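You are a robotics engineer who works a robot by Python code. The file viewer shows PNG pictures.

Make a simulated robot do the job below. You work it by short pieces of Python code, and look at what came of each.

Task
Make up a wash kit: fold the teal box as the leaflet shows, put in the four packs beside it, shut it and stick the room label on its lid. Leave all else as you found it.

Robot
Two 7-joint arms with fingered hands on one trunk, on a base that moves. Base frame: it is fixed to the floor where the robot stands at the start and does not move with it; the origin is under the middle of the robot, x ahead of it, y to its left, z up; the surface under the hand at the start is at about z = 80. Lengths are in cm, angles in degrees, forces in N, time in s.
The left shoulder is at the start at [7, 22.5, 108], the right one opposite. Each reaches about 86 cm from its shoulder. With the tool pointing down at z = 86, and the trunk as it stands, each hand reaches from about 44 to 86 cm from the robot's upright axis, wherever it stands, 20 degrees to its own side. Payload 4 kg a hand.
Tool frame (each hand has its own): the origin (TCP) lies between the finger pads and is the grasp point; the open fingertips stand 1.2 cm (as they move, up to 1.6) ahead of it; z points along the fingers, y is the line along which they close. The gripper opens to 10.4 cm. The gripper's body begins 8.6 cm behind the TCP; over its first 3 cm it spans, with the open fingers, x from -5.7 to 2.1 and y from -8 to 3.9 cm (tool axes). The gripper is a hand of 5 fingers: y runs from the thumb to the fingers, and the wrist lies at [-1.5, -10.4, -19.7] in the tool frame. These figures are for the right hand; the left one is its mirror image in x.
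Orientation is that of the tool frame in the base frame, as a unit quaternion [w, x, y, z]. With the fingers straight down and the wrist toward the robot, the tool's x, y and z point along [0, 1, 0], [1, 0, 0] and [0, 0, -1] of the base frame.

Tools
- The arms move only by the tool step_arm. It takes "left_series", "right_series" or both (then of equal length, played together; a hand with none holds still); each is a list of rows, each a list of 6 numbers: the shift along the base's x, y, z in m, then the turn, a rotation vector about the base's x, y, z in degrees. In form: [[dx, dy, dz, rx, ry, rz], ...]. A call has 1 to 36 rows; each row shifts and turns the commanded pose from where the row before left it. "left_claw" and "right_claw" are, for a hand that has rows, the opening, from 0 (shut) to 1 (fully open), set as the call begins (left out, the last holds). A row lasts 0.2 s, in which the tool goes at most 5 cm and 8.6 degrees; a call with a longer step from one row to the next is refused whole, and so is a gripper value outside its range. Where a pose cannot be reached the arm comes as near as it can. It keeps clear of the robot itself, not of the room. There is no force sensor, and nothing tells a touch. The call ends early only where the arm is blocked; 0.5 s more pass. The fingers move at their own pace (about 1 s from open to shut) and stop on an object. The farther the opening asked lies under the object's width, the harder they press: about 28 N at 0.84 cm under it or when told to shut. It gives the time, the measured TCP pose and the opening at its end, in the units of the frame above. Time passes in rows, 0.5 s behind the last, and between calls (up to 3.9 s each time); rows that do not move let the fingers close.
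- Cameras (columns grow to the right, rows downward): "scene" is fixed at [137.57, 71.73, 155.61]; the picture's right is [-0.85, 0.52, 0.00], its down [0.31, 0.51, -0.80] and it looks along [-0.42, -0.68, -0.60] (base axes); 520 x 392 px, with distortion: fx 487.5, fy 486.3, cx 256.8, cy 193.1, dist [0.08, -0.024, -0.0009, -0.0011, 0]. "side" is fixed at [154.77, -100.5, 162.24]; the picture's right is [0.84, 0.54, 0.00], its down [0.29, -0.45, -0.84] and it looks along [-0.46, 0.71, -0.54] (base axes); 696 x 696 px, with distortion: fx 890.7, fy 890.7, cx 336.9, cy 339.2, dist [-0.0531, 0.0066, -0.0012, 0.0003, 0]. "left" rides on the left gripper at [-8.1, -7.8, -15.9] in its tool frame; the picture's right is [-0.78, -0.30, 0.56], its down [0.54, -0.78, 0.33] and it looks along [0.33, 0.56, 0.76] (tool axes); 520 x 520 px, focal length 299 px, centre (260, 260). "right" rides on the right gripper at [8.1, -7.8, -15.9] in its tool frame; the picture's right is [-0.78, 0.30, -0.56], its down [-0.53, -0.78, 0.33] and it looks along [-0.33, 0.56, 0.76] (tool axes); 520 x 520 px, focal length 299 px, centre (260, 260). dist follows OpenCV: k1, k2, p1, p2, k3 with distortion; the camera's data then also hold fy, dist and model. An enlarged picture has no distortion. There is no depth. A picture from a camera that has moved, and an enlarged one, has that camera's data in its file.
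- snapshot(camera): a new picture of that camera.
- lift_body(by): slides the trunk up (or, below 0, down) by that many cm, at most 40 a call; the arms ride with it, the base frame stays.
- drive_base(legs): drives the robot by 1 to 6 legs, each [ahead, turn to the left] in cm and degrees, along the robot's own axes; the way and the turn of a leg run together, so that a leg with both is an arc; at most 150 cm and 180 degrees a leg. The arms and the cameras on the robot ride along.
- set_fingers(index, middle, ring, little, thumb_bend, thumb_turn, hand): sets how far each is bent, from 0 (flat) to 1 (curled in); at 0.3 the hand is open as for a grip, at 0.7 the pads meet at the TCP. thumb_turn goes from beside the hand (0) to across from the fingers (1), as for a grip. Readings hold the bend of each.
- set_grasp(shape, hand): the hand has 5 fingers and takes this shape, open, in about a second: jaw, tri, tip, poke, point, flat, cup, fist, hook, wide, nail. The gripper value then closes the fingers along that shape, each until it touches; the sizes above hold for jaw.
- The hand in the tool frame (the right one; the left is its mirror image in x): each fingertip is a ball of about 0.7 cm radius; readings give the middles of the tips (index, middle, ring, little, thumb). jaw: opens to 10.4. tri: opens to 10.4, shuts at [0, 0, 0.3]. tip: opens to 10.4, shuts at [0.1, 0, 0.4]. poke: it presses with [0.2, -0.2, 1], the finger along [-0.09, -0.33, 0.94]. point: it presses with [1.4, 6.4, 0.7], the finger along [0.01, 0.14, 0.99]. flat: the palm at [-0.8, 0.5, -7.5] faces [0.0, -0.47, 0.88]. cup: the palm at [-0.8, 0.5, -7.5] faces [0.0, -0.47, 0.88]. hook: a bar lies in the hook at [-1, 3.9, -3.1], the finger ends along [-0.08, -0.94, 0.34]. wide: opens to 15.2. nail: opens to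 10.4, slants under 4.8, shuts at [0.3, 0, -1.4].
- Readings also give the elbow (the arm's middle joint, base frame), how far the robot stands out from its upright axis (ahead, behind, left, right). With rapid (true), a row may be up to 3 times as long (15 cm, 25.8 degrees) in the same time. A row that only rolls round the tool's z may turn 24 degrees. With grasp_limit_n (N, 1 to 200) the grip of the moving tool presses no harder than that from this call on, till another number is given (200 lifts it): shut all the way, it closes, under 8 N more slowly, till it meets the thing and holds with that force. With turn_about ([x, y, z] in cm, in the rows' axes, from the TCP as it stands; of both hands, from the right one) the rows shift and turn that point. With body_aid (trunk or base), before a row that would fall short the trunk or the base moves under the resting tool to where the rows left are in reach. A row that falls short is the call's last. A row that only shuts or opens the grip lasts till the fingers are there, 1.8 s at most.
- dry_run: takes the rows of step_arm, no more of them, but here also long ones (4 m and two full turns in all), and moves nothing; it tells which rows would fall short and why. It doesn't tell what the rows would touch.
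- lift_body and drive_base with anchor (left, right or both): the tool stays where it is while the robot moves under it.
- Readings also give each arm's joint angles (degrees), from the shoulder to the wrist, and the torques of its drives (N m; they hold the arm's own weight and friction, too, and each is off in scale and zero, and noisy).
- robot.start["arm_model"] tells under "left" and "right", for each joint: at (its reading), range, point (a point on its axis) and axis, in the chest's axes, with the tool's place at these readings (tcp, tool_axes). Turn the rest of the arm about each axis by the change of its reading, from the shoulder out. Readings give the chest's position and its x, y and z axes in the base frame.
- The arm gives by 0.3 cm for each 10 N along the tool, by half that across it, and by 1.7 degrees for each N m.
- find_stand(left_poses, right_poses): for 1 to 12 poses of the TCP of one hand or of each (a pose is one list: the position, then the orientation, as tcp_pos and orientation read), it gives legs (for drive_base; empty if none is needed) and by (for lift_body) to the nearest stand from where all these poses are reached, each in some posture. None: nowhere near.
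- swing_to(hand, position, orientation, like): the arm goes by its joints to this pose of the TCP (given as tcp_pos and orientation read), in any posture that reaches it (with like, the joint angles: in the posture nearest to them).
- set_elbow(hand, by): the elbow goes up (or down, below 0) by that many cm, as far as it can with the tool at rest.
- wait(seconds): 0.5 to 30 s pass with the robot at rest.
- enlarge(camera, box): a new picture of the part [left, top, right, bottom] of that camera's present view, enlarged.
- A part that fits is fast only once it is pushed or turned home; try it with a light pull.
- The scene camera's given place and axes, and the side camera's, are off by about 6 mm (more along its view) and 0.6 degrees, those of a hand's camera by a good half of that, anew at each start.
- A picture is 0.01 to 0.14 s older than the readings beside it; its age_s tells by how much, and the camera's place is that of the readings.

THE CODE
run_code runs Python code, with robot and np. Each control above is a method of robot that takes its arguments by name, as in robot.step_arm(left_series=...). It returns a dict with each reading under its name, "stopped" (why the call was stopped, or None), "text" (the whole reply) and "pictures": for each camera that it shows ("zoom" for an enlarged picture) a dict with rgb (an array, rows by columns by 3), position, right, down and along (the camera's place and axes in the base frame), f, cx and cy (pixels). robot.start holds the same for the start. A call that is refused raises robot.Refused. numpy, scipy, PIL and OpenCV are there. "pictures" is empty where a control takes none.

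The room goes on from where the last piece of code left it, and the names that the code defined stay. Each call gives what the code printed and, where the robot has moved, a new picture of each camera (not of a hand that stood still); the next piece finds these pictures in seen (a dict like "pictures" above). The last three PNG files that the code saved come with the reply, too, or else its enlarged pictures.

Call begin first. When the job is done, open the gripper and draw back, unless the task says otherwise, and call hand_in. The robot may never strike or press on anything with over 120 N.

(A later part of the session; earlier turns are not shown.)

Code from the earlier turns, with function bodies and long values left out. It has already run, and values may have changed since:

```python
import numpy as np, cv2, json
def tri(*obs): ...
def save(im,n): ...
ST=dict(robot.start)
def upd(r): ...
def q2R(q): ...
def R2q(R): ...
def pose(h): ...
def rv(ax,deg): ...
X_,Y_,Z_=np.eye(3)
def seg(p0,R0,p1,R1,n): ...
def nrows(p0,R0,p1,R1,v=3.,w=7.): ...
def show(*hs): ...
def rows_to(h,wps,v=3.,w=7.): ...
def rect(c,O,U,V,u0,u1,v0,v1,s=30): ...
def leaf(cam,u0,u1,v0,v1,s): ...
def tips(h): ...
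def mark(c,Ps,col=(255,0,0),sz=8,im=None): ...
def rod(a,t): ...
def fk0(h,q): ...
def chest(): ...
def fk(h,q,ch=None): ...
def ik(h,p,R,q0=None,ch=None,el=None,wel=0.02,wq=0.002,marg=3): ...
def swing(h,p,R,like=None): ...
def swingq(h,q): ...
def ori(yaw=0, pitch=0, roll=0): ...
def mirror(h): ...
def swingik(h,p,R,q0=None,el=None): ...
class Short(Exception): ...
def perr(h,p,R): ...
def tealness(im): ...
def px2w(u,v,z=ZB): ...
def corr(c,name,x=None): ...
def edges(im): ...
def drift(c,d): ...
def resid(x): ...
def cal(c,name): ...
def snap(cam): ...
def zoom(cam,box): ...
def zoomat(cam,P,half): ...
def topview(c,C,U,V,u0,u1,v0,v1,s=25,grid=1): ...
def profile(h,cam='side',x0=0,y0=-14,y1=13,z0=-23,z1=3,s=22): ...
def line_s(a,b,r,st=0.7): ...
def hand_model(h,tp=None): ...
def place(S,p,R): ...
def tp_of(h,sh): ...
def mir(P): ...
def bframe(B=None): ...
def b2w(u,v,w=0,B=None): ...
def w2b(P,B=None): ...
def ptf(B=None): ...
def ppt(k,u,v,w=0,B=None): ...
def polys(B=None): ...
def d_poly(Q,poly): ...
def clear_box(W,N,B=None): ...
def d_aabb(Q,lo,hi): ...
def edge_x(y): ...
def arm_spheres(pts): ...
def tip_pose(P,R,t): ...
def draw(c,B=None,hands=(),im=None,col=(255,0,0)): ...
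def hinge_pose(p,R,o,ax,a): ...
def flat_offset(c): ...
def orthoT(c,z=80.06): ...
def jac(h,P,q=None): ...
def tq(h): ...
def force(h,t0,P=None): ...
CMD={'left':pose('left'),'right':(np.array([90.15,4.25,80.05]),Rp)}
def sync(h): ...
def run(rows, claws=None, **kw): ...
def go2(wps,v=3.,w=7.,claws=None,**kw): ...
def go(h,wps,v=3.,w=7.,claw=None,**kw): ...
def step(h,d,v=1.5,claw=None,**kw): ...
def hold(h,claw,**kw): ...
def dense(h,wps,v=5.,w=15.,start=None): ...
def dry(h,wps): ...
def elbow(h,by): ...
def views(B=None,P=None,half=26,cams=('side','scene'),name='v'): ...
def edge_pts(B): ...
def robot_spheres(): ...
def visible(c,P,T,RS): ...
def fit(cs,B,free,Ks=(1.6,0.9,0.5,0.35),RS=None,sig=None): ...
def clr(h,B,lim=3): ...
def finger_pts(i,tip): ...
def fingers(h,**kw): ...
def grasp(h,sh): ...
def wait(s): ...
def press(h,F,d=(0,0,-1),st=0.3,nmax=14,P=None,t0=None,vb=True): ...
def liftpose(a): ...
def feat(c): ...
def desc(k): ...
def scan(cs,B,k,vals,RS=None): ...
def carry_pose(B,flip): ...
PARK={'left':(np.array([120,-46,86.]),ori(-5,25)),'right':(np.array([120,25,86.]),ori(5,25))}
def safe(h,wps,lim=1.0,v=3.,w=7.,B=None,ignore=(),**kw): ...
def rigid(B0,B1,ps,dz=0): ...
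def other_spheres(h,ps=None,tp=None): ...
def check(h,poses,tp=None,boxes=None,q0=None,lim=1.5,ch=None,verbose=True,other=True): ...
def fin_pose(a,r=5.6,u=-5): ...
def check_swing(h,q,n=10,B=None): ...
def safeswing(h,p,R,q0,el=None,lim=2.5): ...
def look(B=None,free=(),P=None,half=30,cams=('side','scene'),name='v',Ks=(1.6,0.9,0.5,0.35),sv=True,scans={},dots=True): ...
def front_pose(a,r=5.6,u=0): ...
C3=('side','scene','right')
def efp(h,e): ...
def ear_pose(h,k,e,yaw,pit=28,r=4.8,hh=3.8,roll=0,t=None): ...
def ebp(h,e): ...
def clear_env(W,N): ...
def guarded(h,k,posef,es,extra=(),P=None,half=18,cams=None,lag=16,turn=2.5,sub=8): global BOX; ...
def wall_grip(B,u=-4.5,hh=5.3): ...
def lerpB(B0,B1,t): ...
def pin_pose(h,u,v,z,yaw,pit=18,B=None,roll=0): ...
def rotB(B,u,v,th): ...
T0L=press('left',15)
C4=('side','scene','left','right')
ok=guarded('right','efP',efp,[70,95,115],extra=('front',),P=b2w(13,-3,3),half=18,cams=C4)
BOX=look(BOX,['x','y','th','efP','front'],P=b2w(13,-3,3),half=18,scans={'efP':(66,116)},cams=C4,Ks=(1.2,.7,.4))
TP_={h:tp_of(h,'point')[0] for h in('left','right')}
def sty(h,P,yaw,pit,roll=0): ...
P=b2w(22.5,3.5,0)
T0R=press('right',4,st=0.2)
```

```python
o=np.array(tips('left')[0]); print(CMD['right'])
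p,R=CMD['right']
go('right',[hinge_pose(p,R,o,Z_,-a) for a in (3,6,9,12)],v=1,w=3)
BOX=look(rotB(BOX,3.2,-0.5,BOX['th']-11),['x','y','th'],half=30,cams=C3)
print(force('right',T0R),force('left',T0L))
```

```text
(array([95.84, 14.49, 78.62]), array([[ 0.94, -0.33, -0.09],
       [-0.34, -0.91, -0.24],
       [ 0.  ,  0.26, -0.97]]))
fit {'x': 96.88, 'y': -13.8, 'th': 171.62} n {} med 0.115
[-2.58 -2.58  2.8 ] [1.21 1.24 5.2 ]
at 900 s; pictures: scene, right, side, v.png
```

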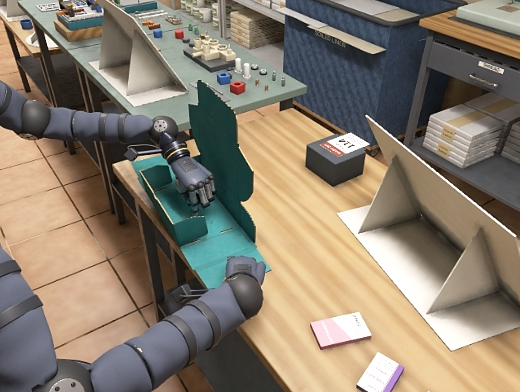

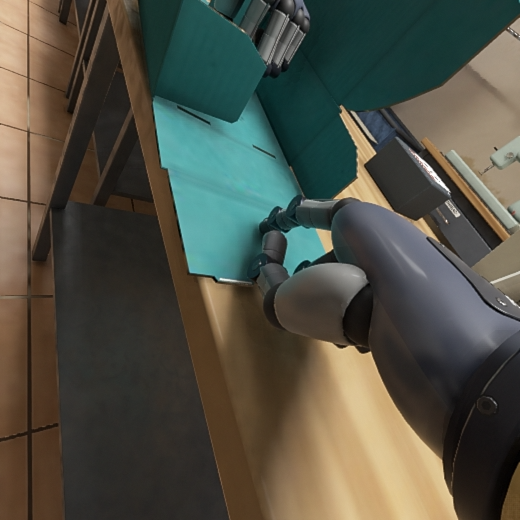

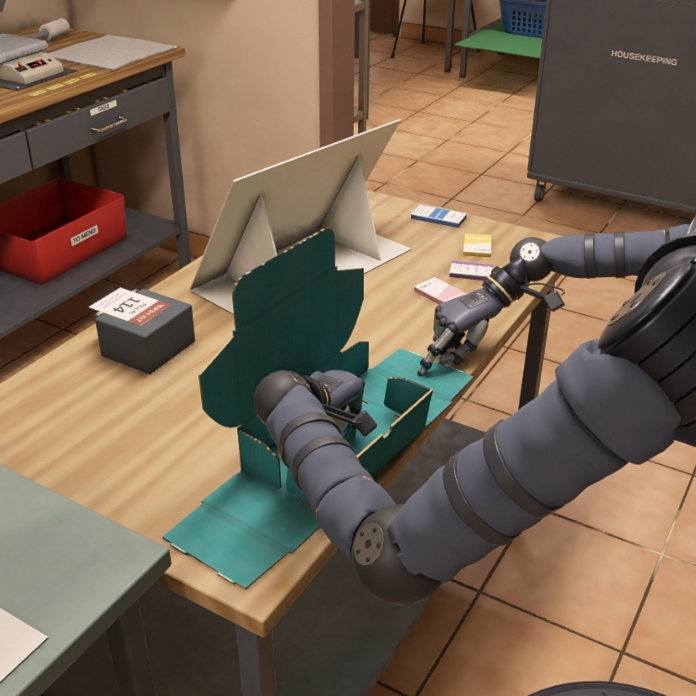

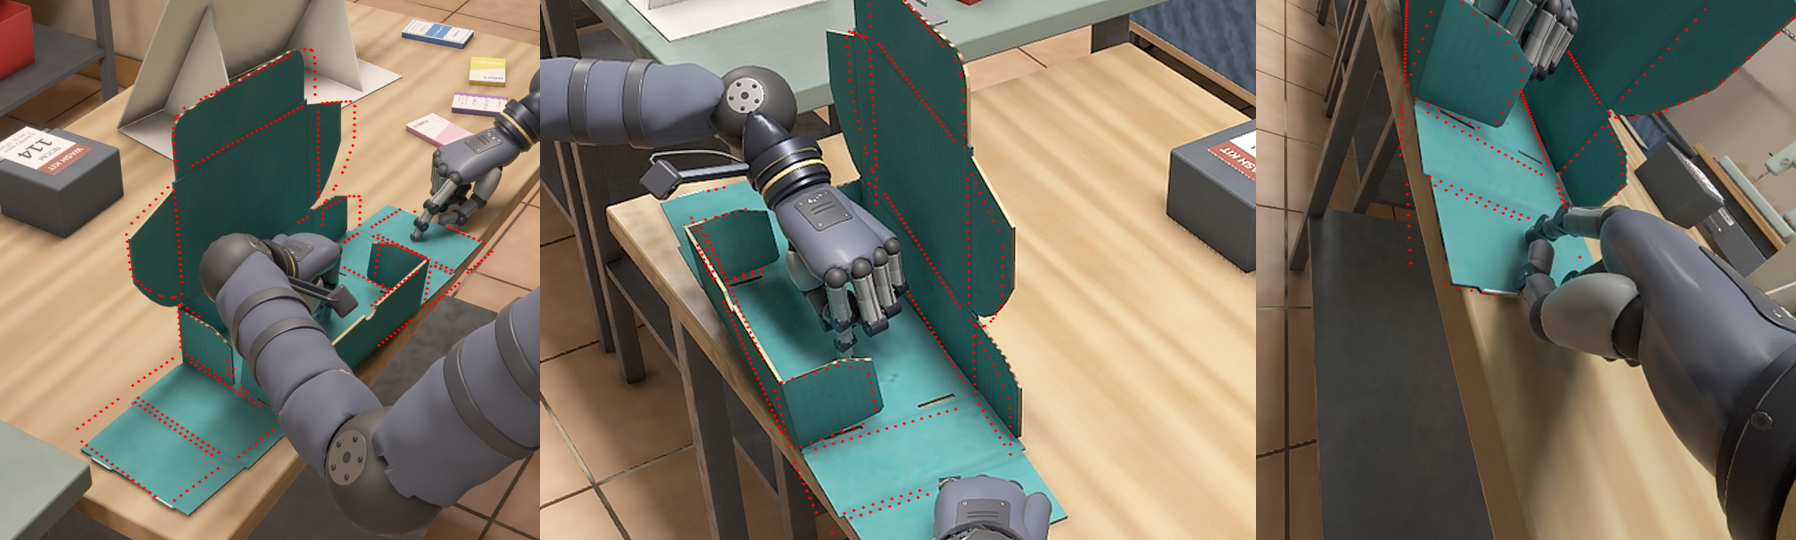

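```python
step('right',[0,0,1.0]); step('right',[0,0,3],v=3)
BOX=look(dict(BOX,x=97.07,y=-14.3,th=176.3),['x','y','th'],half=30,cams=C3,sv=False)
B0=dict(BOX)
for th in (166,162):
    BOX=rotB(B0,-6,0,th); print(th,BOX['x'],BOX['y'])
    es=[-20,0,20,60,114]
    res=check('right',[ebp('right',e) for e in es],boxes=[dict(BOX,ebP=max(e,0)) for e in es],other=None,q0=[40,25,-25,45,80,-88,-75])
BOX=B0
B1=rotB(B0,-6,0,162)
check('left',[pin_pose('left',-6,0,80.87,-84)]*2,tp=tp_of('left','poke'),boxes=[B0,B1],lim=3,other=None)
def inpull(h,u,B,v=-6.8,z=1.15,yaw=90,pit=25,roll=14):
    m=mirror(h); return sty(h,b2w(u,v,z,B),-m*yaw+B['th']-180,pit,m*roll)
for roll in (14,-14):
    print(roll)
    check('right',[inpull('right',6,B,roll=roll) for B in (B0,B1)],boxes=[B0,B1],lim=3,other=None)
```

```text
fit {'x': 97.07, 'y': -14.25, 'th': 176.16} n {} med 0.054
166 98.11738065648971 -14.415263419011279
0 [90.5 10.9 80.8] ik 1.8 [  64   12  -36    7   79  -92 -102] el [113.  17. 111.] {'table': (1.32, 'index3')}
1 [93.5 11.2 80.7] ik 0.0 [ 49  22 -31  35  83 -92 -85] el [118.  23. 105.] {'table': (1.31, 'index3'), 'ebP': (0.02, 'index3'), 'sideP': (1.2, 'index3')}
2 [96.1 10.5 80.7] ik 0.0 [ 38  27 -27  56  86 -87 -74] el [123.  26. 102.] {'ebP': (0.04, 'index3'), 'sideP': (1.3, 'index3')}
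3 [99.7  7.4 80.9] ik 0.0 [ 18  31 -19  83  82 -71 -62] el [132.  28.  98.] {'ebP': (0.09, 'index3')}
4 [100.    2.1  81.1] ik 0.0 [  8  26 -17  96  71 -56 -55] el [137.  26.  95.] {'ebP': (0.13, 'index3')}
162 98.5199512491414 -14.530698678896336
0 [92.7 11.3 80.8] ik 0.0 [ 55  17 -30  24  77 -94 -92] el [116.  20. 107.] {'table': (1.32, 'index3')}
1 [95.7 11.4 80.7] ik 0.0 [ 40  25 -24  51  81 -91 -76] el [122.  25. 102.] {'table': (1.31, 'index3'), 'ebP': (0.02, 'index3'), 'sideP': (1.2, 'index3')}
2 [98.2 10.5 80.7] ik 0.0 [ 29  28 -20  66  82 -86 -68] el [127.  27.  99.] {'ebP': (0.04, 'index3'), 'sideP': (1.3, 'index3')}
3 [101.6   7.1  80.9] ik 0.0 [ 11  28 -12  90  76 -72 -57] el [135.  27.  96.] {'ebP': (0.09, 'index3')}
4 [101.6   1.8  81.1] ik 0.0 [  2  21 -11 101  64 -58 -52] el [140.  23.  93.] {'ebP': (0.13, 'index3')}
0 [ 96.5 -20.3  81.1] ik 0.0 [ 33  29 -41  74  94 -63 -74] el [125. -48. 100.] {'table': (0.3, 'index3'), 'base': (0.07, 'index3'), 'back': (2.39, 'little1'), 'lid': (1.94, 'palm'), 'ebM': (1.52, 'thumb0'), 'efM': (-1.48, 'thumb0'), 'dustM': (2.67, 'palm')}
1 [ 96.5 -20.3  81.1] ik 0.0 [ 33  29 -41  74  94 -63 -74] el [125. -48. 100.] {'table': (0.3, 'index3'), 'base': (0.07, 'index3'), 'front': (2.5, 'thumb0'), 'back': (2.66, 'little1'), 'lid': (2.53, 'palm'), 'ebM': (0.82, 'little3'), 'efM': (-1.03, 'thumb0')}
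14
0 [102.7  -2.9  78.9] ik 0.0 [ 17  33 -37  88  96 -52 -92] el [133.  28.  97.] {'table': (0.5, 'thumb1'), 'base': (0.28, 'index3'), 'front': (-0.6, 'thumb3'), 'efP': (-0.89, 'middle1'), 'sideP': (0.26, 'thumb1'), 'topP': (2.86, 'thumb0')}
1 [106.7  -4.9  78.9] ik 0.0 [  2  32 -33 103  75 -38 -71] el [140.  28.  96.] {'table': (0.91, 'index3'), 'base': (0.28, 'index3'), 'front': (-0.6, 'thumb3'), 'efP': (-0.89, 'middle1'), 'sideP': (0.26, 'thumb1'), 'topP': (2.86, 'thumb0')}
-14
0 [104.   -3.   78.2] ik 0.0 [ 25  28 -39  73 102 -68 -74] el [129.  26.  98.] {'table': (0.53, 'index3'), 'base': (0.3, 'index3'), 'front': (-0.31, 'thumb3'), 'efP': (-0.91, 'index1'), 'sideP': (0.42, 'ring2')}
1 [108.   -5.3  78.2] ik 0.0 [ 11  32 -36  92  93 -50 -59] el [136.  28.  96.] {'table': (0.65, 'ring2'), 'base': (0.3, 'index3'), 'front': (-0.31, 'thumb3'), 'efP': (-0.91, 'index1'), 'sideP': (0.42, 'ring2')}
at 902 s; pictures: scene, right, side, 824_zoom.png, 825_zoom.png
```

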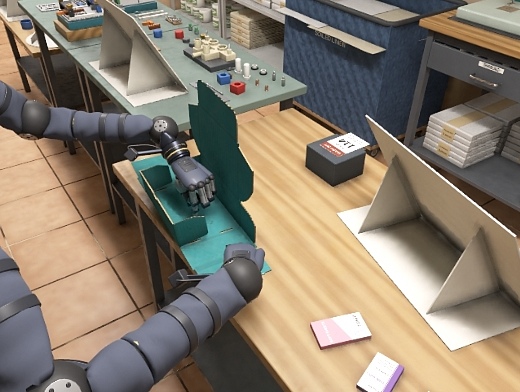

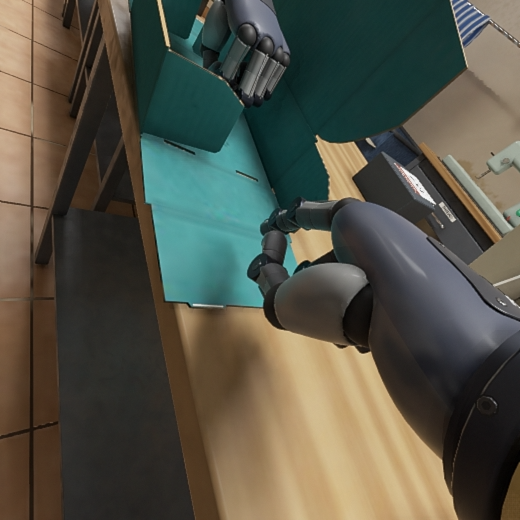

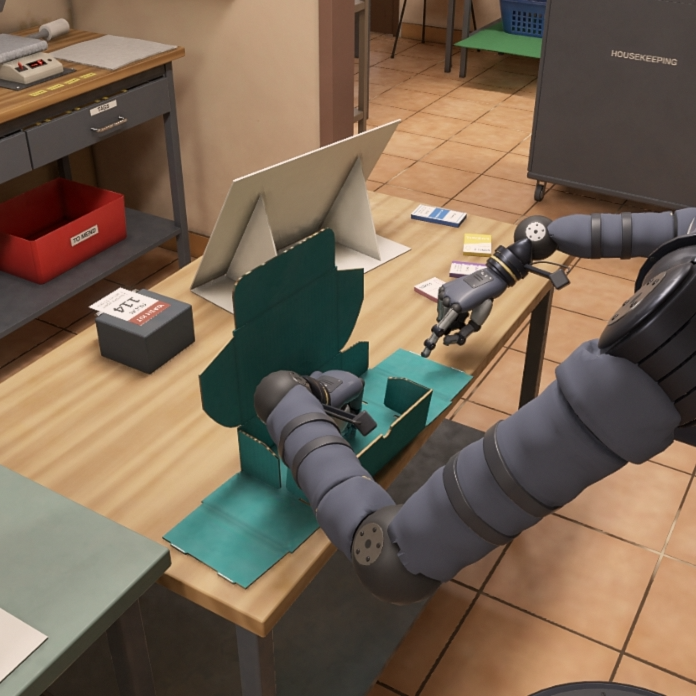

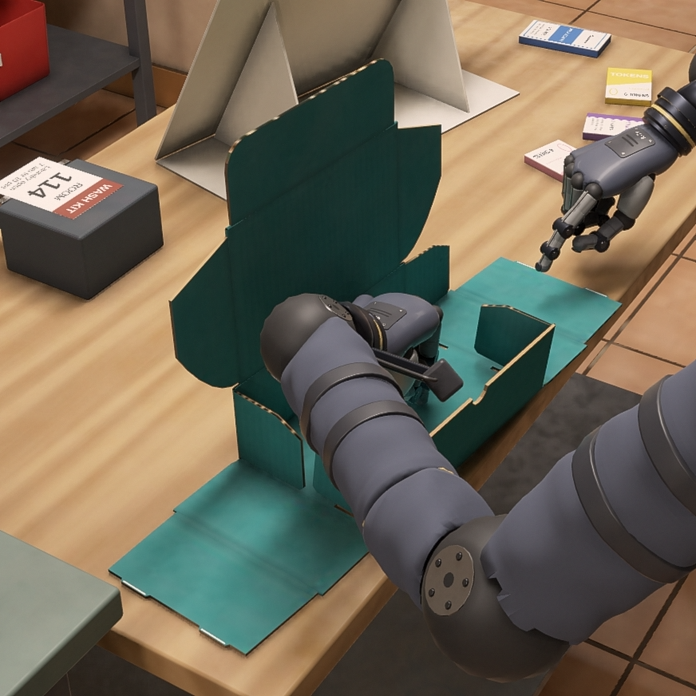

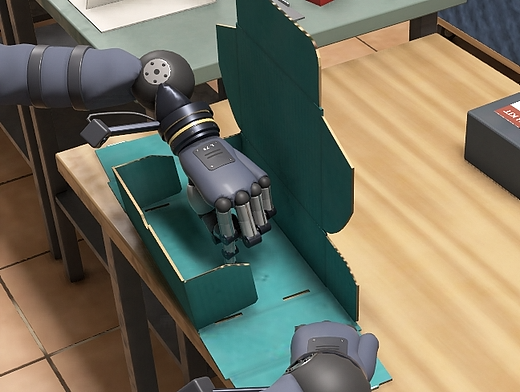

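```python
out=[]
for yaw in (70,80,90,100):
  for pit in (5,15,25):
    for roll in (0,16,28):
        ps=[ear_pose('right','ebP',e,yaw,pit=pit,hh=2.2,r=6.1,roll=roll) for e in (-15,0)]
        res=check('right',ps,boxes=[BOX]*2,other=None,q0=[40,25,-25,45,80,-88,-75],verbose=False)
        # clearance of non-index parts to ear at contact
        S,N=hand_model('right'); W=place(S,*ps[1]); k=N!='index3'
        cb=clear_box(W[k],N[k],BOX)
        print(yaw,pit,roll,'ik',[round(r[1],1) for r in res],'J4',[int(r[0][3]) for r in res],{a:b for a,b in cb.items() if b[0]<1.3},res[0][2]['leaf'])
```

```text
70 5 0 ik [0.0, 0.0] J4 [65, 70] {'ebP': (-0.23, 'index2')} (15.42, 'palm')
70 5 16 ik [0.0, 0.0] J4 [42, 49] {'ebP': (0.19, 'index2')} (12.81, 'arm')
70 5 28 ik [0.6, 0.0] J4 [7, 23] {'ebP': (0.49, 'index2')} (9.99, 'cuff')
70 15 0 ik [0.0, 0.0] J4 [61, 65] {'ebP': (-0.31, 'index2')} (15.72, 'palm')
70 15 16 ik [0.0, 0.0] J4 [41, 48] {'ebP': (0.08, 'index2')} (13.91, 'palm')
70 15 28 ik [0.2, 0.0] J4 [7, 27] {'ebP': (0.35, 'index2')} (11.98, 'arm')
70 25 0 ik [0.0, 0.0] J4 [54, 59] {'ebP': (-0.29, 'index2')} (15.98, 'palm')
70 25 16 ik [0.0, 0.0] J4 [37, 44] {'ebP': (0.03, 'index2')} (14.52, 'palm')
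70 25 28 ik [0.1, 0.0] J4 [8, 28] {'ebP': (0.25, 'index2'), 'inP': (1.16, 'middle2')} (13.77, 'palm')
80 5 0 ik [0.0, 0.0] J4 [53, 59] {'ebP': (-0.06, 'index2')} (14.35, 'arm')
80 5 16 ik [0.0, 0.0] J4 [11, 30] {'ebP': (0.38, 'index2')} (9.48, 'arm')
80 5 28 ik [3.6, 2.3] J4 [7, 7] {'ebP': (0.69, 'index2')} (6.57, 'cuff')
80 15 0 ik [0.0, 0.0] J4 [46, 52] {'ebP': (-0.09, 'index2')} (14.44, 'palm')
80 15 16 ik [0.4, 0.0] J4 [7, 25] {'ebP': (0.3, 'index2')} (10.94, 'cuff')
80 15 28 ik [3.4, 2.2] J4 [7, 7] {'ebP': (0.58, 'index2')} (8.32, 'cuff')
80 25 0 ik [0.0, 0.0] J4 [34, 42] {'ebP': (-0.05, 'index2')} (14.49, 'palm')
80 25 16 ik [1.3, 0.1] J4 [7, 7] {'ebP': (0.27, 'index2')} (12.12, 'cuff')
80 25 28 ik [3.4, 2.3] J4 [7, 7] {'ebP': (0.49, 'index2')} (10.25, 'cuff')
90 5 0 ik [0.0, 0.0] J4 [37, 45] {'ebP': (0.11, 'index2')} (11.17, 'arm')
90 5 16 ik [2.7, 1.4] J4 [7, 7] {'ebP': (0.56, 'index2')} (6.72, 'cuff')
90 5 28 ik [6.3, 5.0] J4 [7, 7] {'ebP': (0.87, 'index2')} (3.45, 'cuff')
90 15 0 ik [0.0, 0.0] J4 [20, 33] {'ebP': (0.13, 'index2')} (10.81, 'arm')
90 15 16 ik [3.5, 2.2] J4 [7, 7] {'ebP': (0.52, 'index2')} (7.3, 'cuff')
90 15 28 ik [6.4, 5.2] J4 [7, 7] {'ebP': (0.79, 'index2')} (4.69, 'cuff')
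90 25 0 ik [1.6, 0.5] J4 [7, 7] {'ebP': (0.19, 'index2')} (10.92, 'cuff')
90 25 16 ik [4.5, 3.3] J4 [7, 7] {'ebP': (0.5, 'index2')} (8.08, 'cuff')
90 25 28 ik [6.7, 5.5] J4 [7, 7] {'ebP': (0.72, 'index2')} (6.22, 'cuff')
100 5 0 ik [0.6, 0.0] J4 [7, 24] {'ebP': (0.29, 'index2')} (8.56, 'cuff')
100 5 16 ik [5.2, 3.9] J4 [7, 7] {'ebP': (0.73, 'index2')} (3.89, 'cuff')
100 5 28 ik [8.8, 7.5] J4 [7, 7] {'ebP': (1.03, 'index2')} (0.75, 'cuff')
100 15 0 ik [2.6, 1.3] J4 [7, 7] {'ebP': (0.34, 'index2')} (7.7, 'cuff')
100 15 16 ik [6.4, 5.1] J4 [7, 7] {'ebP': (0.72, 'index2')} (3.94, 'cuff')
100 15 28 ik [9.2, 8.0] J4 [7, 7] {'ebP': (0.99, 'index2')} (1.43, 'cuff')
100 25 0 ik [4.8, 3.6] J4 [7, 7] {'ebP': (0.42, 'index2')} (7.03, 'cuff')
100 25 16 ik [7.6, 6.4] J4 [7, 7] {'ebP': (0.72, 'index2')} (4.3, 'cuff')
100 25 28 ik [9.8, 8.5] J4 [7, 7] {'ebP': (0.93, 'index2')} (2.52, 'cuff')
at 902 s; pictures: none, as the robot has not moved
```

```python
pe=lambda e: ear_pose('right','ebP',e,74,pit=10,hh=2.0,r=5.9,roll=16)
p,R=pe(-18); U=bframe()[1][:,0]
safe('right',[(p+U*6+[0,0,2.5],R),(p+U*3.5,R),(p,R)],lim=0.7)
go('right',[pe(-2)],v=1)
o=np.array(tips('left')[0]); p,R=pe(0)
go('right',[hinge_pose(p,R,o,Z_,-a) for a in (0,3,6,9)],v=0.8,w=3)
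Bs=[look(dict(rotB(BOX,3.2,-0.5,BOX['th']-a),ebP=e),['x','y','th','ebP'],half=30,cams=C3,sv=True) for a,e in ((4,10),)]
```

```text
fit {'x': 97.07, 'y': -14.22, 'th': 176.05, 'ebP': 16.8} n {'ebP': 37} med 0.066
at 907 s; pictures: scene, right, side, v.png
```

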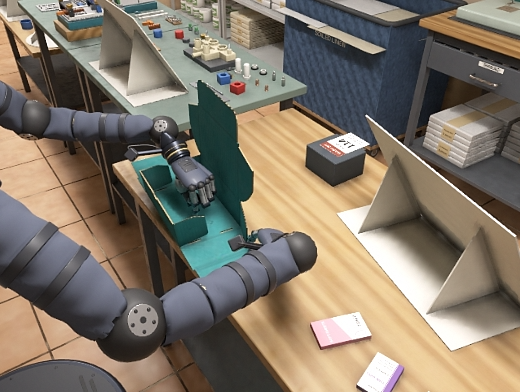

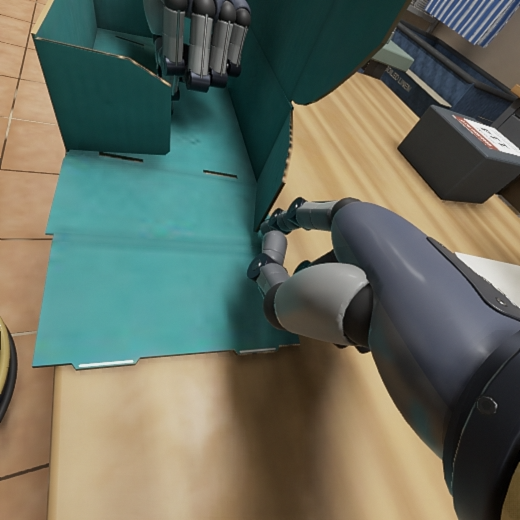

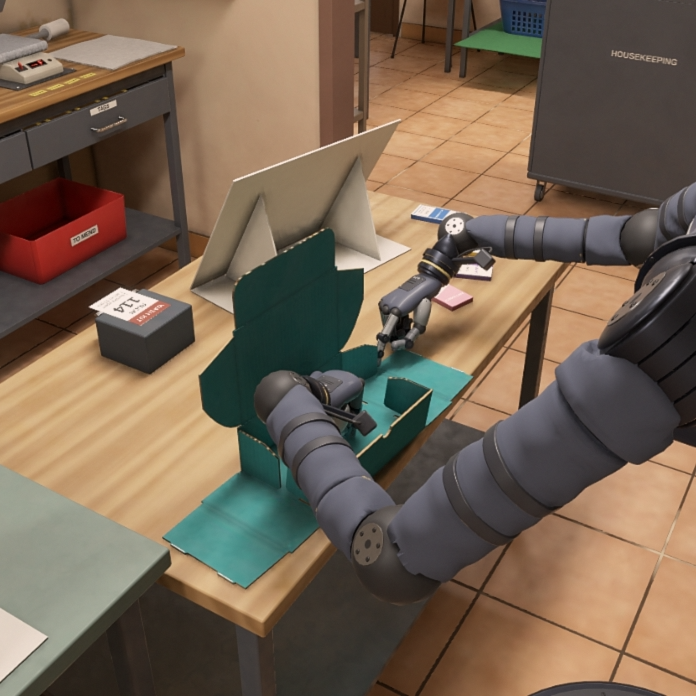

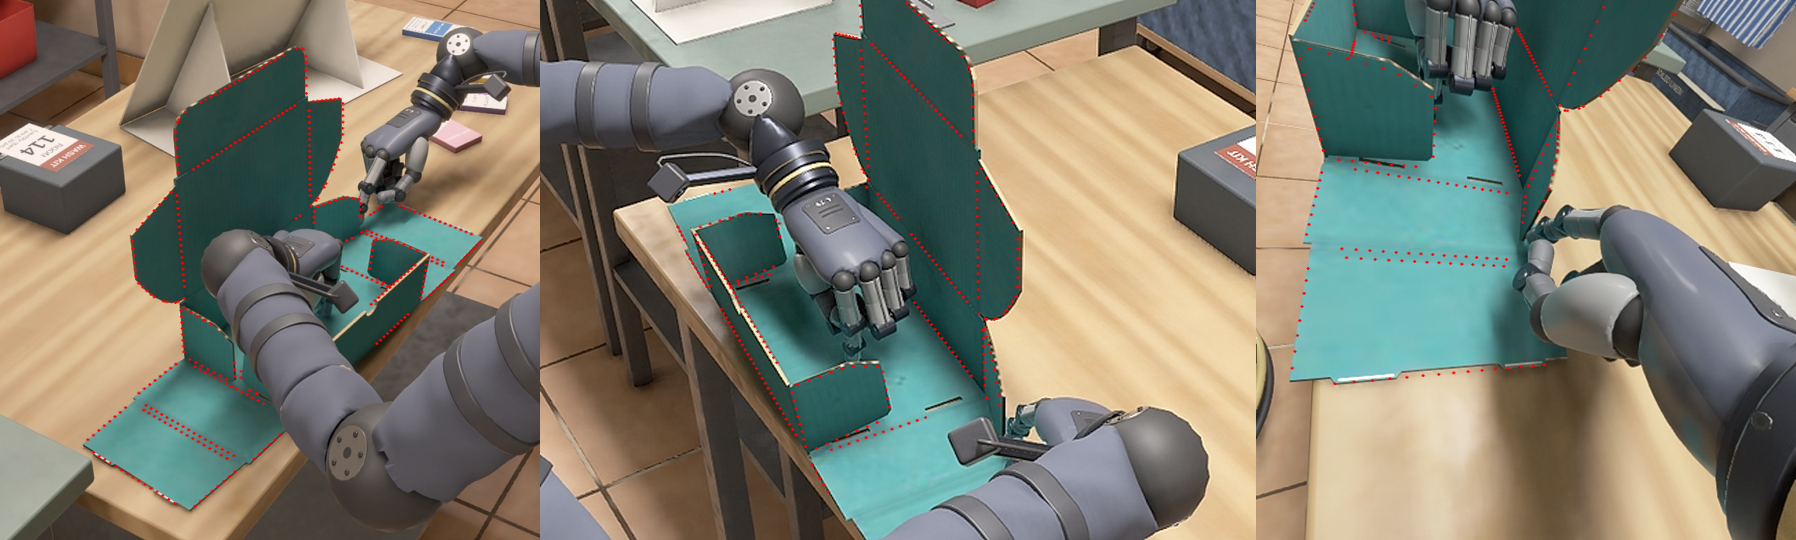

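```python
BOX=dict(Bs[0]); step('left',[0,0,-0.9]); print('pin',force('left',T0L))
def ebp2(h,e):
    I=lambda xs,ys: float(np.interp(e,xs,ys))
    return ear_pose(h,'ebP',e,I([20,50,118],[68,76,74]),pit=I([0,60,100],[10,14,20]),hh=I([0,50,100],[2.0,2.5,3.3]),r=I([0,60,118],[5.9,5.6,5.4]),roll=I([20,40,90],[16,12,0]))
es=[22,30,45,60,80,100,118]
res=check('right',[ebp2('right',e) for e in es],boxes=[dict(BOX,ebP=e) for e in es])
```

```text
pin [ 2.69  0.96 18.75]
0 [93.8  9.7 80.6] ik 0.0 [ 37  33 -37  60  97 -68 -62] el [125.  29. 103.] {'ebP': (-0.0, 'index3'), 'sideP': (1.37, 'index3')}
1 [94.2  9.4 80.7] ik 0.0 [ 36  34 -37  62  97 -68 -63] el [125.  29. 103.] {'ebP': (0.02, 'index3'), 'sideP': (1.45, 'index3')}
2 [95.   8.6 80.8] ik 0.0 [ 35  34 -37  65  97 -68 -67] el [126.  29. 102.] {'ebP': (0.05, 'index3')}
3 [95.7  7.5 80.9] ik 0.0 [ 32  35 -37  71  95 -64 -67] el [127.  30. 102.] {'ebP': (0.07, 'index3')}
4 [96.4  5.6 81. ] ik 0.0 [ 27  36 -36  78  94 -58 -68] el [129.  30. 101.] {'ebP': (0.1, 'index3')}
5 [96.4  3.6 81.1] ik 0.0 [ 25  35 -35  80  94 -54 -69] el [130.  30. 100.] {'ebP': (0.12, 'index3')}
6 [96.   2.  81.1] ik 0.0 [ 26  33 -36  80  92 -53 -67] el [129.  29. 100.] {'ebP': (0.13, 'index3')}
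at 907 s; pictures: scene, right, side
```

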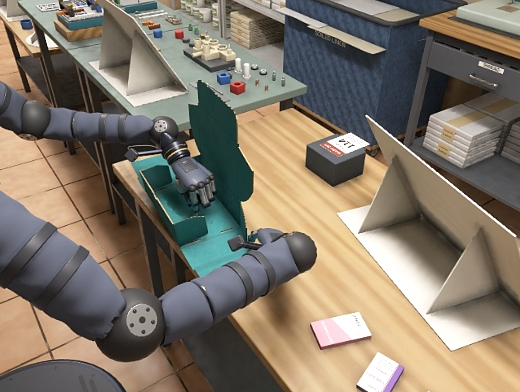

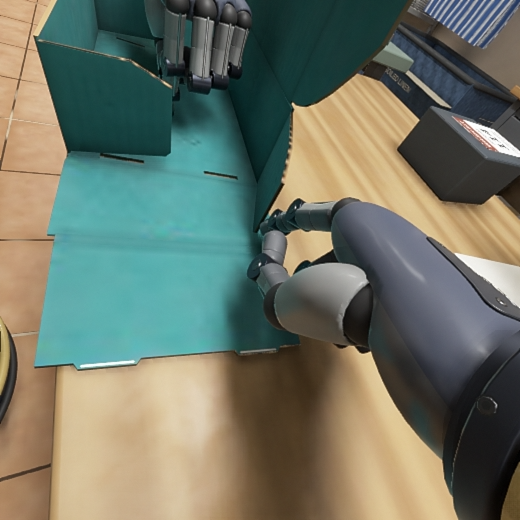

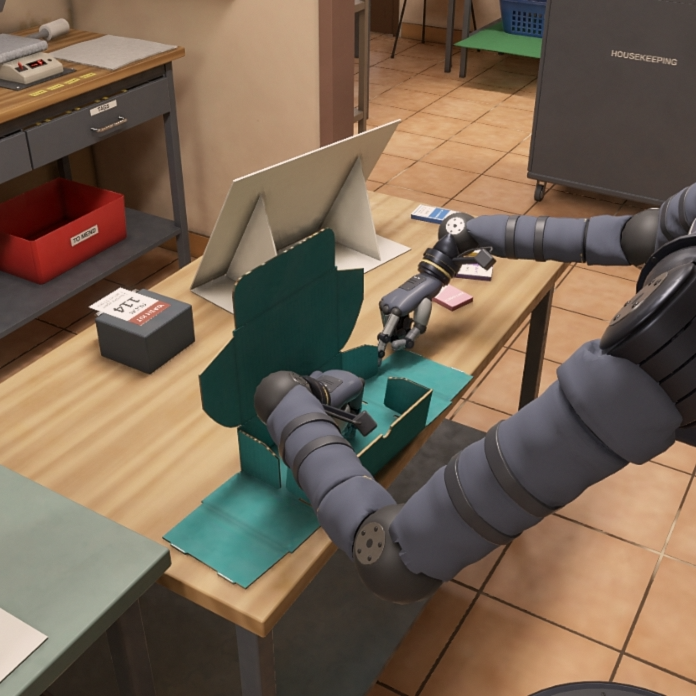

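```python
ok=guarded('right','ebP',ebp2,[20,40,65,90],extra=('back','lid'),P=b2w(12,3,5),half=20,cams=C4)
```

```text
scan ebP 36.82689640384611 15.4 next 10.4
fit {'x': 97.14, 'y': -14.29, 'th': 176.14, 'ebP': 36.2, 'back': 90.5, 'lid': -0.3} n {'ebP': 53, 'back': 27, 'lid': 0} med 0.068
  cmd 40 tip [1.24, 6.32, -0.08]
scan ebP 62.24185489713437 17.7 next 8.8
fit {'x': 97.08, 'y': -14.3, 'th': 176.22, 'ebP': 62.6, 'back': 91.1, 'lid': -0.5} n {'ebP': 49, 'back': 18, 'lid': 0} med 0.062
  cmd 65 tip [1.4, 6.13, 0.05]
scan ebP 88.63337278443046 16.8 next 6.8
fit {'x': 97.09, 'y': -14.3, 'th': 176.21, 'ebP': 86.7, 'back': 91.2, 'lid': -0.8} n {'ebP': 53, 'back': 16, 'lid': 0} med 0.061
  cmd 90 tip [1.35, 6.24, -0.05]
at 913 s; pictures: scene, right, side, v.png
```

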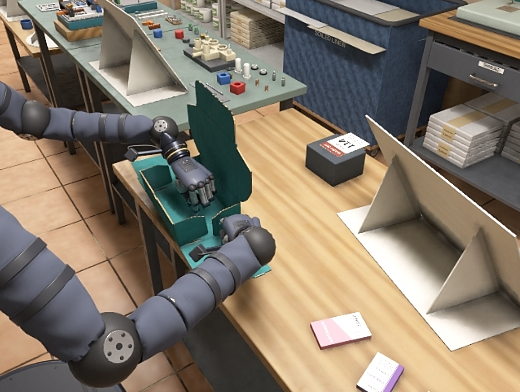

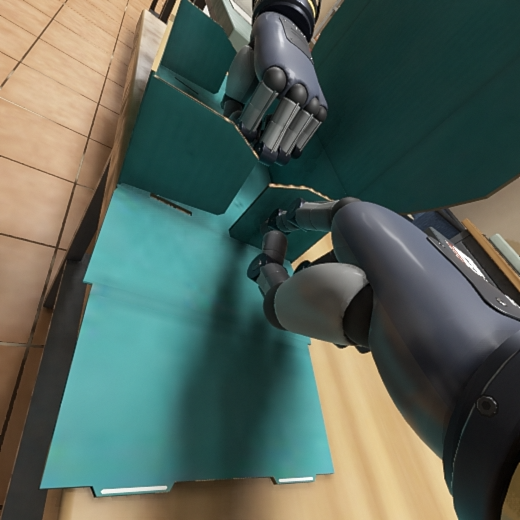

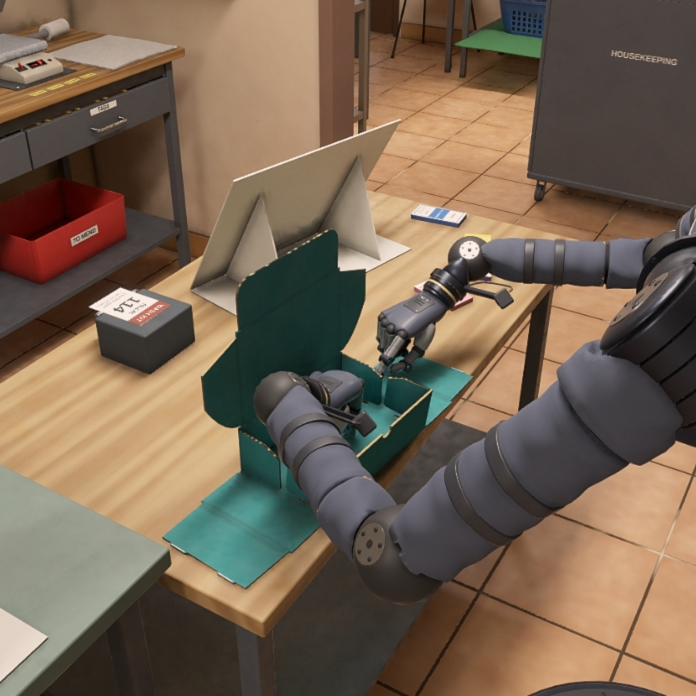

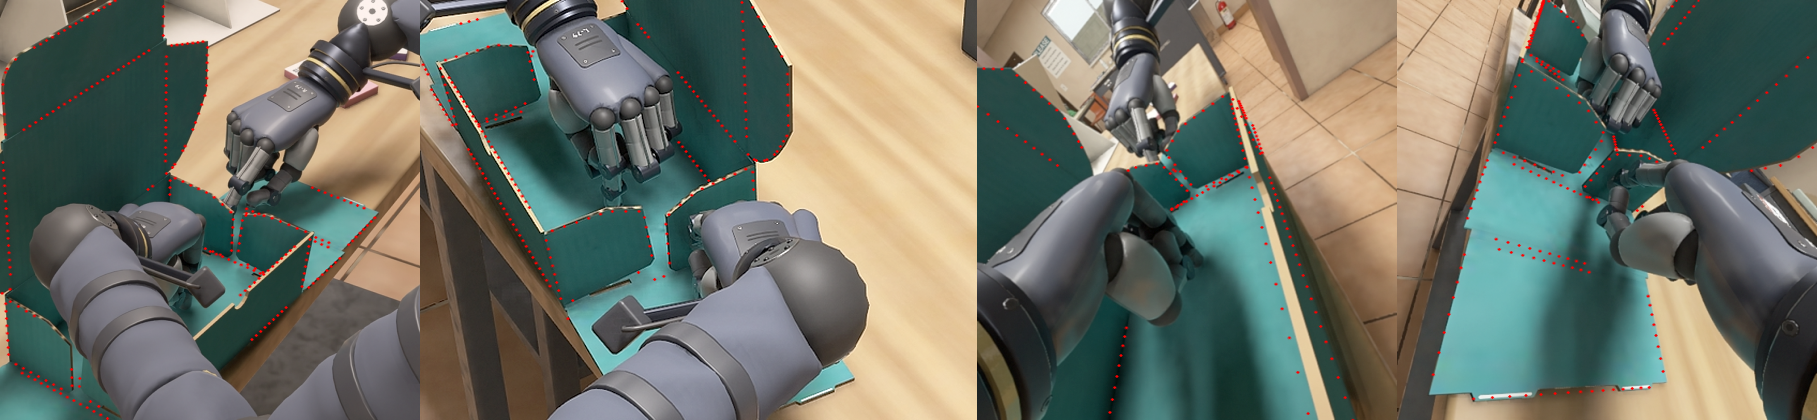

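```python
ok=guarded('right','ebP',ebp2,[90,105,120],extra=('back','lid'),P=b2w(12,3,5),half=20,cams=C4)
if ok:
    wait(16)
    go('right',[ebp2('right',e) for e in (112,104,95,85,75,65)],v=1.5,w=5)
    BOX=look(BOX,['x','y','th','ebP','efP','front','back','lid'],P=b2w(12,3,5),half=20,scans={'ebP':(66,116)},cams=C4,Ks=(1.2,.7,.4))
```

```text
scan ebP 102.70768883038343 16.7 next 10.5
fit {'x': 97.11, 'y': -14.27, 'th': 176.24, 'ebP': 101.7, 'back': 90.9, 'lid': -0.3} n {'ebP': 46, 'back': 12, 'lid': 0} med 0.056
  cmd 105 tip [1.35, 6.24, -0.05]
scan ebP 123.70885060421412 15.3 next 6.5
fit {'x': 97.13, 'y': -14.29, 'th': 176.31, 'ebP': 124.6, 'back': 90.2, 'lid': -0.7} n {'ebP': 28, 'back': 11, 'lid': 0} med 0.06
  cmd 120 tip [1.39, 6.28, 0.01]
scan ebP 92.0 16.9 next 6.9
fit {'x': 96.96, 'y': -13.99, 'th': 176.57, 'ebP': 94.4, 'efP': 91.6, 'front': 83.9, 'back': 89.8, 'lid': -1.0} n {'ebP': 54, 'efP': 73, 'front': 122, 'back': 19, 'lid': 0} med 0.064
at 932 s; pictures: scene, right, side, v.png
```

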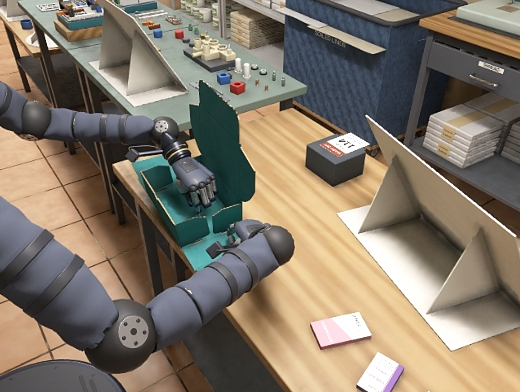

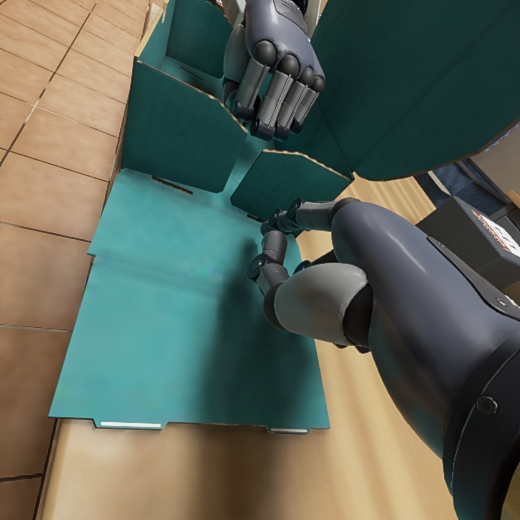

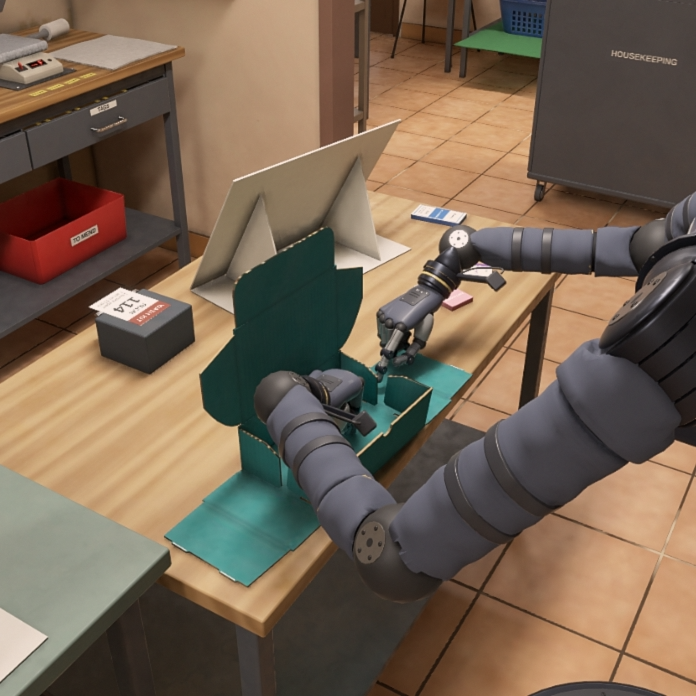

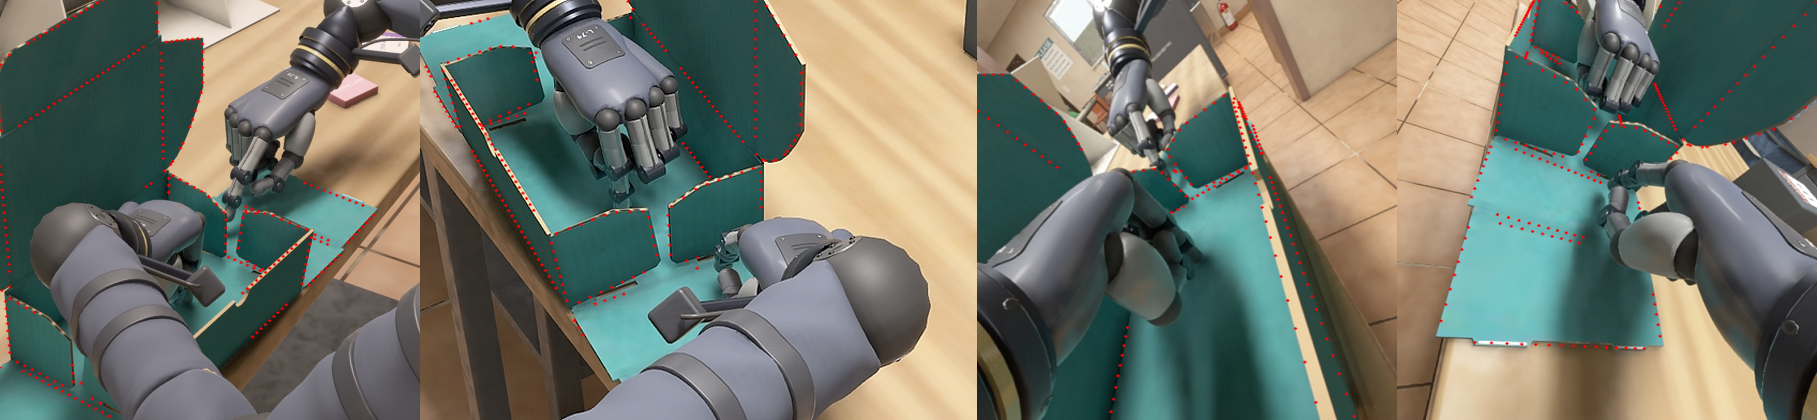

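```python
P=b2w(22,3.5,0);P[2]=84
safe('right',[sty('right',P,70,15)],lim=0.5)
step('left',[0,0,0.5]); print('pin',force('left',T0L),tips('left')[0])
step('left',[2,0,0],v=0.5); print('pin',force('left',T0L),tips('left')[0])
B=look(dict(BOX,x=BOX['x']+1),['x','y','th'],half=30,cams=C3)
```

```text
pin [-0.79  3.8   8.47] [ 97.63 -10.95  81.06]
pin [-3.78  0.13 10.99] [ 99.27 -11.07  81.12]
fit {'x': 96.98, 'y': -13.95, 'th': 176.51} n {} med 0.063
at 935 s; pictures: scene, right, left, side, v.png
```

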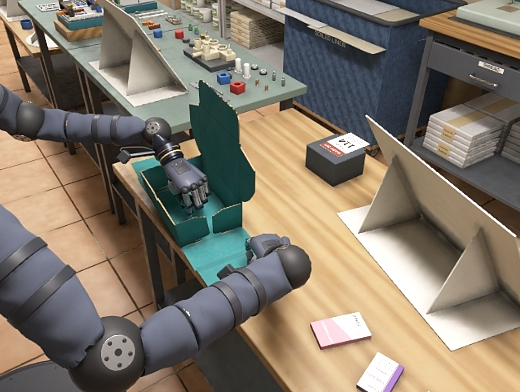

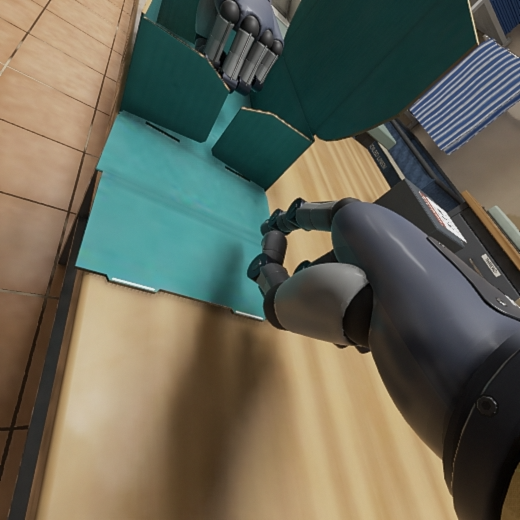

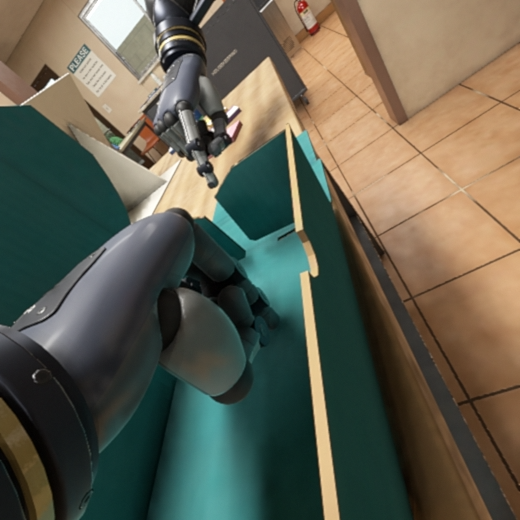

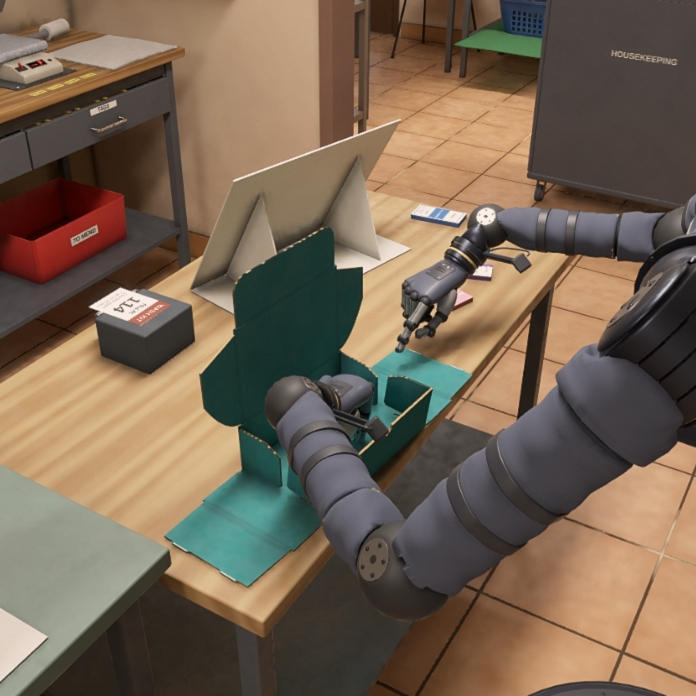

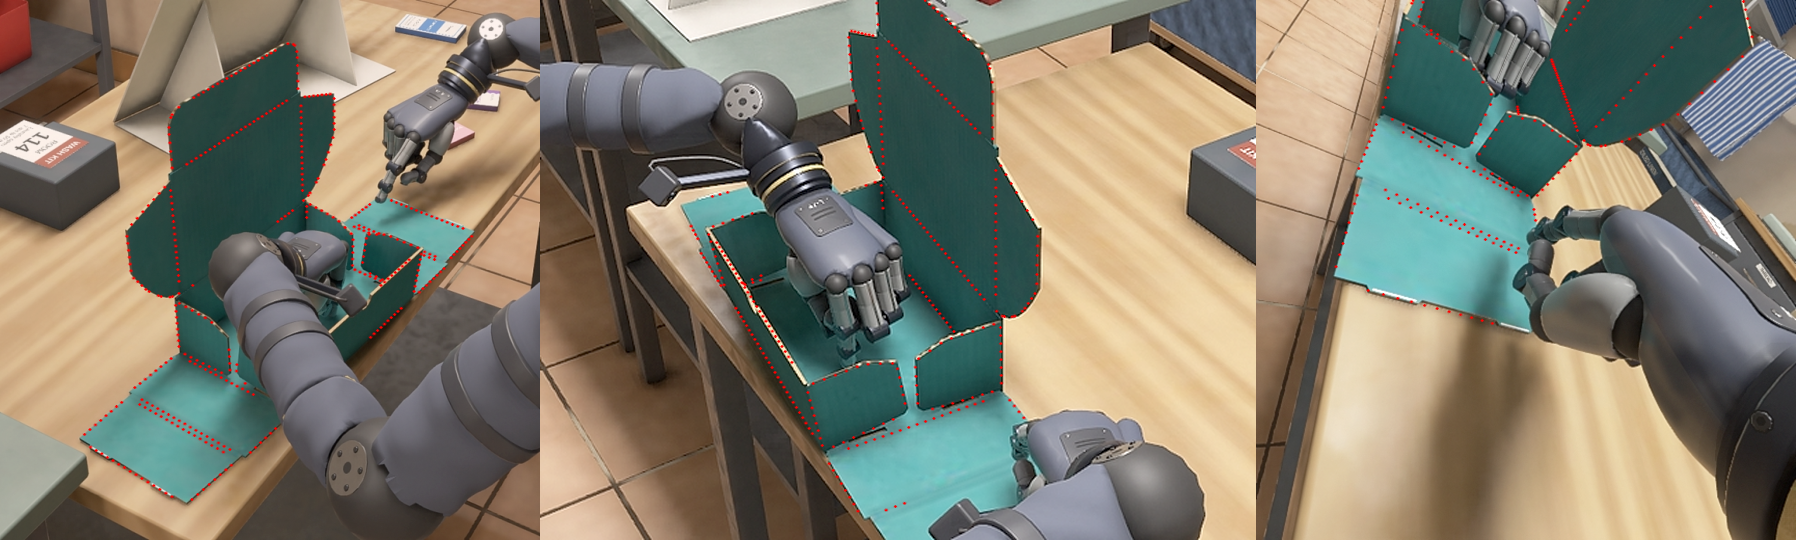

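```python
BOX=dict(B)
print(PARK)
B1=dict(BOX,x=101.8,y=-12.5,th=182)
for h in ('left','right'):
  for flip in (0,1):
    for Bq in (BOX,B1):
        p,R=carry_pose(Bq,flip)
        for dz in (0,7):
            q,e,pts=ik(h,p+[0,0,dz],R,q0=[-10,45,10,130,60,-65,-10] if h=='right' else [20,30,-40,110,30,-70,20])
            print(h,flip,dz,p.round(1),R[:,1].round(2),round(e,2),q.round(),pts[3].round())
print(ST['chest_position'] if 'chest_position' in ST else [k for k in ST])
```

```text
{'left': (array([120., -46.,  86.]), array([[-0.09, -0.9 , -0.42],
       [-1.  ,  0.08,  0.04],
       [ 0.  ,  0.42, -0.91]])), 'right': (array([120.,  25.,  86.]), array([[ 0.09, -0.9 , -0.42],
       [-1.  , -0.08, -0.04],
       [ 0.  ,  0.42, -0.91]]))}
left 0 0 [ 88.9 -13.5 106.3] [ 1.   -0.06  0.02] 4.42 [ 101.  -13. -144.   20.  161. -112. -157.] [111. -25. 128.]
left 0 7 [ 88.9 -13.5 106.3] [ 1.   -0.06  0.02] 5.76 [ 110.  -10. -140.   27.  161. -112. -154.] [112. -26. 134.]
left 0 0 [ 93.7 -12.8 106.3] [1.   0.03 0.02] 0.56 [ 103.  -11. -138.   28.  161. -112. -147.] [111. -26. 130.]
left 0 7 [ 93.7 -12.8 106.3] [1.   0.03 0.02] 2.16 [ 111.   -7. -133.   36.  161. -112. -143.] [112. -28. 135.]
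left 1 0 [ 88.9 -13.5 106.3] [-1.    0.06 -0.02] 0.0 [  57.    6.  -40.   92.   20. -104.   39.] [114. -35. 108.]
left 1 7 [ 88.9 -13.5 106.3] [-1.    0.06 -0.02] 0.0 [  66.    4.  -38.   90.   24. -110.   39.] [112. -34. 112.]
left 1 0 [ 93.7 -12.8 106.3] [-1.   -0.03 -0.02] 0.0 [  56.    7.  -44.  102.   19. -112.   50.] [114. -36. 107.]
left 1 7 [ 93.7 -12.8 106.3] [-1.   -0.03 -0.02] 0.0 [  74.   13.  -53.  100.   39. -112.   61.] [111. -39. 116.]
right 0 0 [ 88.9 -13.5 106.3] [ 1.   -0.06  0.02] 5.7 [  97.  -18. -139.   12.  161. -112. -147.] [112.   0. 127.]
right 0 7 [ 88.9 -13.5 106.3] [ 1.   -0.06  0.02] 6.71 [ 106.  -15. -134.   19.  161. -112. -144.] [112.   2. 132.]
right 0 0 [ 93.7 -12.8 106.3] [1.   0.03 0.02] 1.97 [ 102.  -16. -138.   24.  161. -112. -148.] [112.   1. 129.]
right 0 7 [ 93.7 -12.8 106.3] [1.   0.03 0.02] 3.44 [ 110.  -13. -133.   32.  161. -112. -144.] [112.   3. 134.]
right 1 0 [ 88.9 -13.5 106.3] [-1.    0.06 -0.02] 0.0 [  61.   -2.  -45.   85.   15. -105.   49.] [113.   9. 109.]
right 1 7 [ 88.9 -13.5 106.3] [-1.    0.06 -0.02] 0.0 [  66.   -8.  -37.   82.   11. -112.   42.] [112.   6. 112.]
right 1 0 [ 93.7 -12.8 106.3] [-1.   -0.03 -0.02] 0.0 [  50.   -6.  -36.   98.    5. -112.   37.] [117.   7. 104.]
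right 1 7 [ 93.7 -12.8 106.3] [-1.   -0.03 -0.02] 0.0 [  72.    5.  -51.   95.   34. -112.   56.] [111.  13. 115.]
['stopped', 'text', 'time_s', 'left_tcp_pos', 'left_orientation', 'left_grip_width', 'left_shape', 'left_bend', 'left_fingertips', 'left_joint angles', 'left_joint torques', 'left_elbow', 'right_tcp_pos', 'right_orientation', 'right_grip_width', 'right_shape', 'right_bend', 'right_fingertips', 'right_joint angles', 'right_joint torques', 'right_elbow', 'trunk travel left (down, up)', 'robot x, y, heading', 'stands out', 'chest position', 'chest axes', 'pictures', 'arm_model', "left joints allow a turn about the tool's z of", "right joints allow a turn about the tool's z of", 'cut short', 'left hand out of reach, approached as far as the arm can', 'right hand out of reach, approached as far as the arm can']
at 935 s; pictures: none, as the robot has not moved
```

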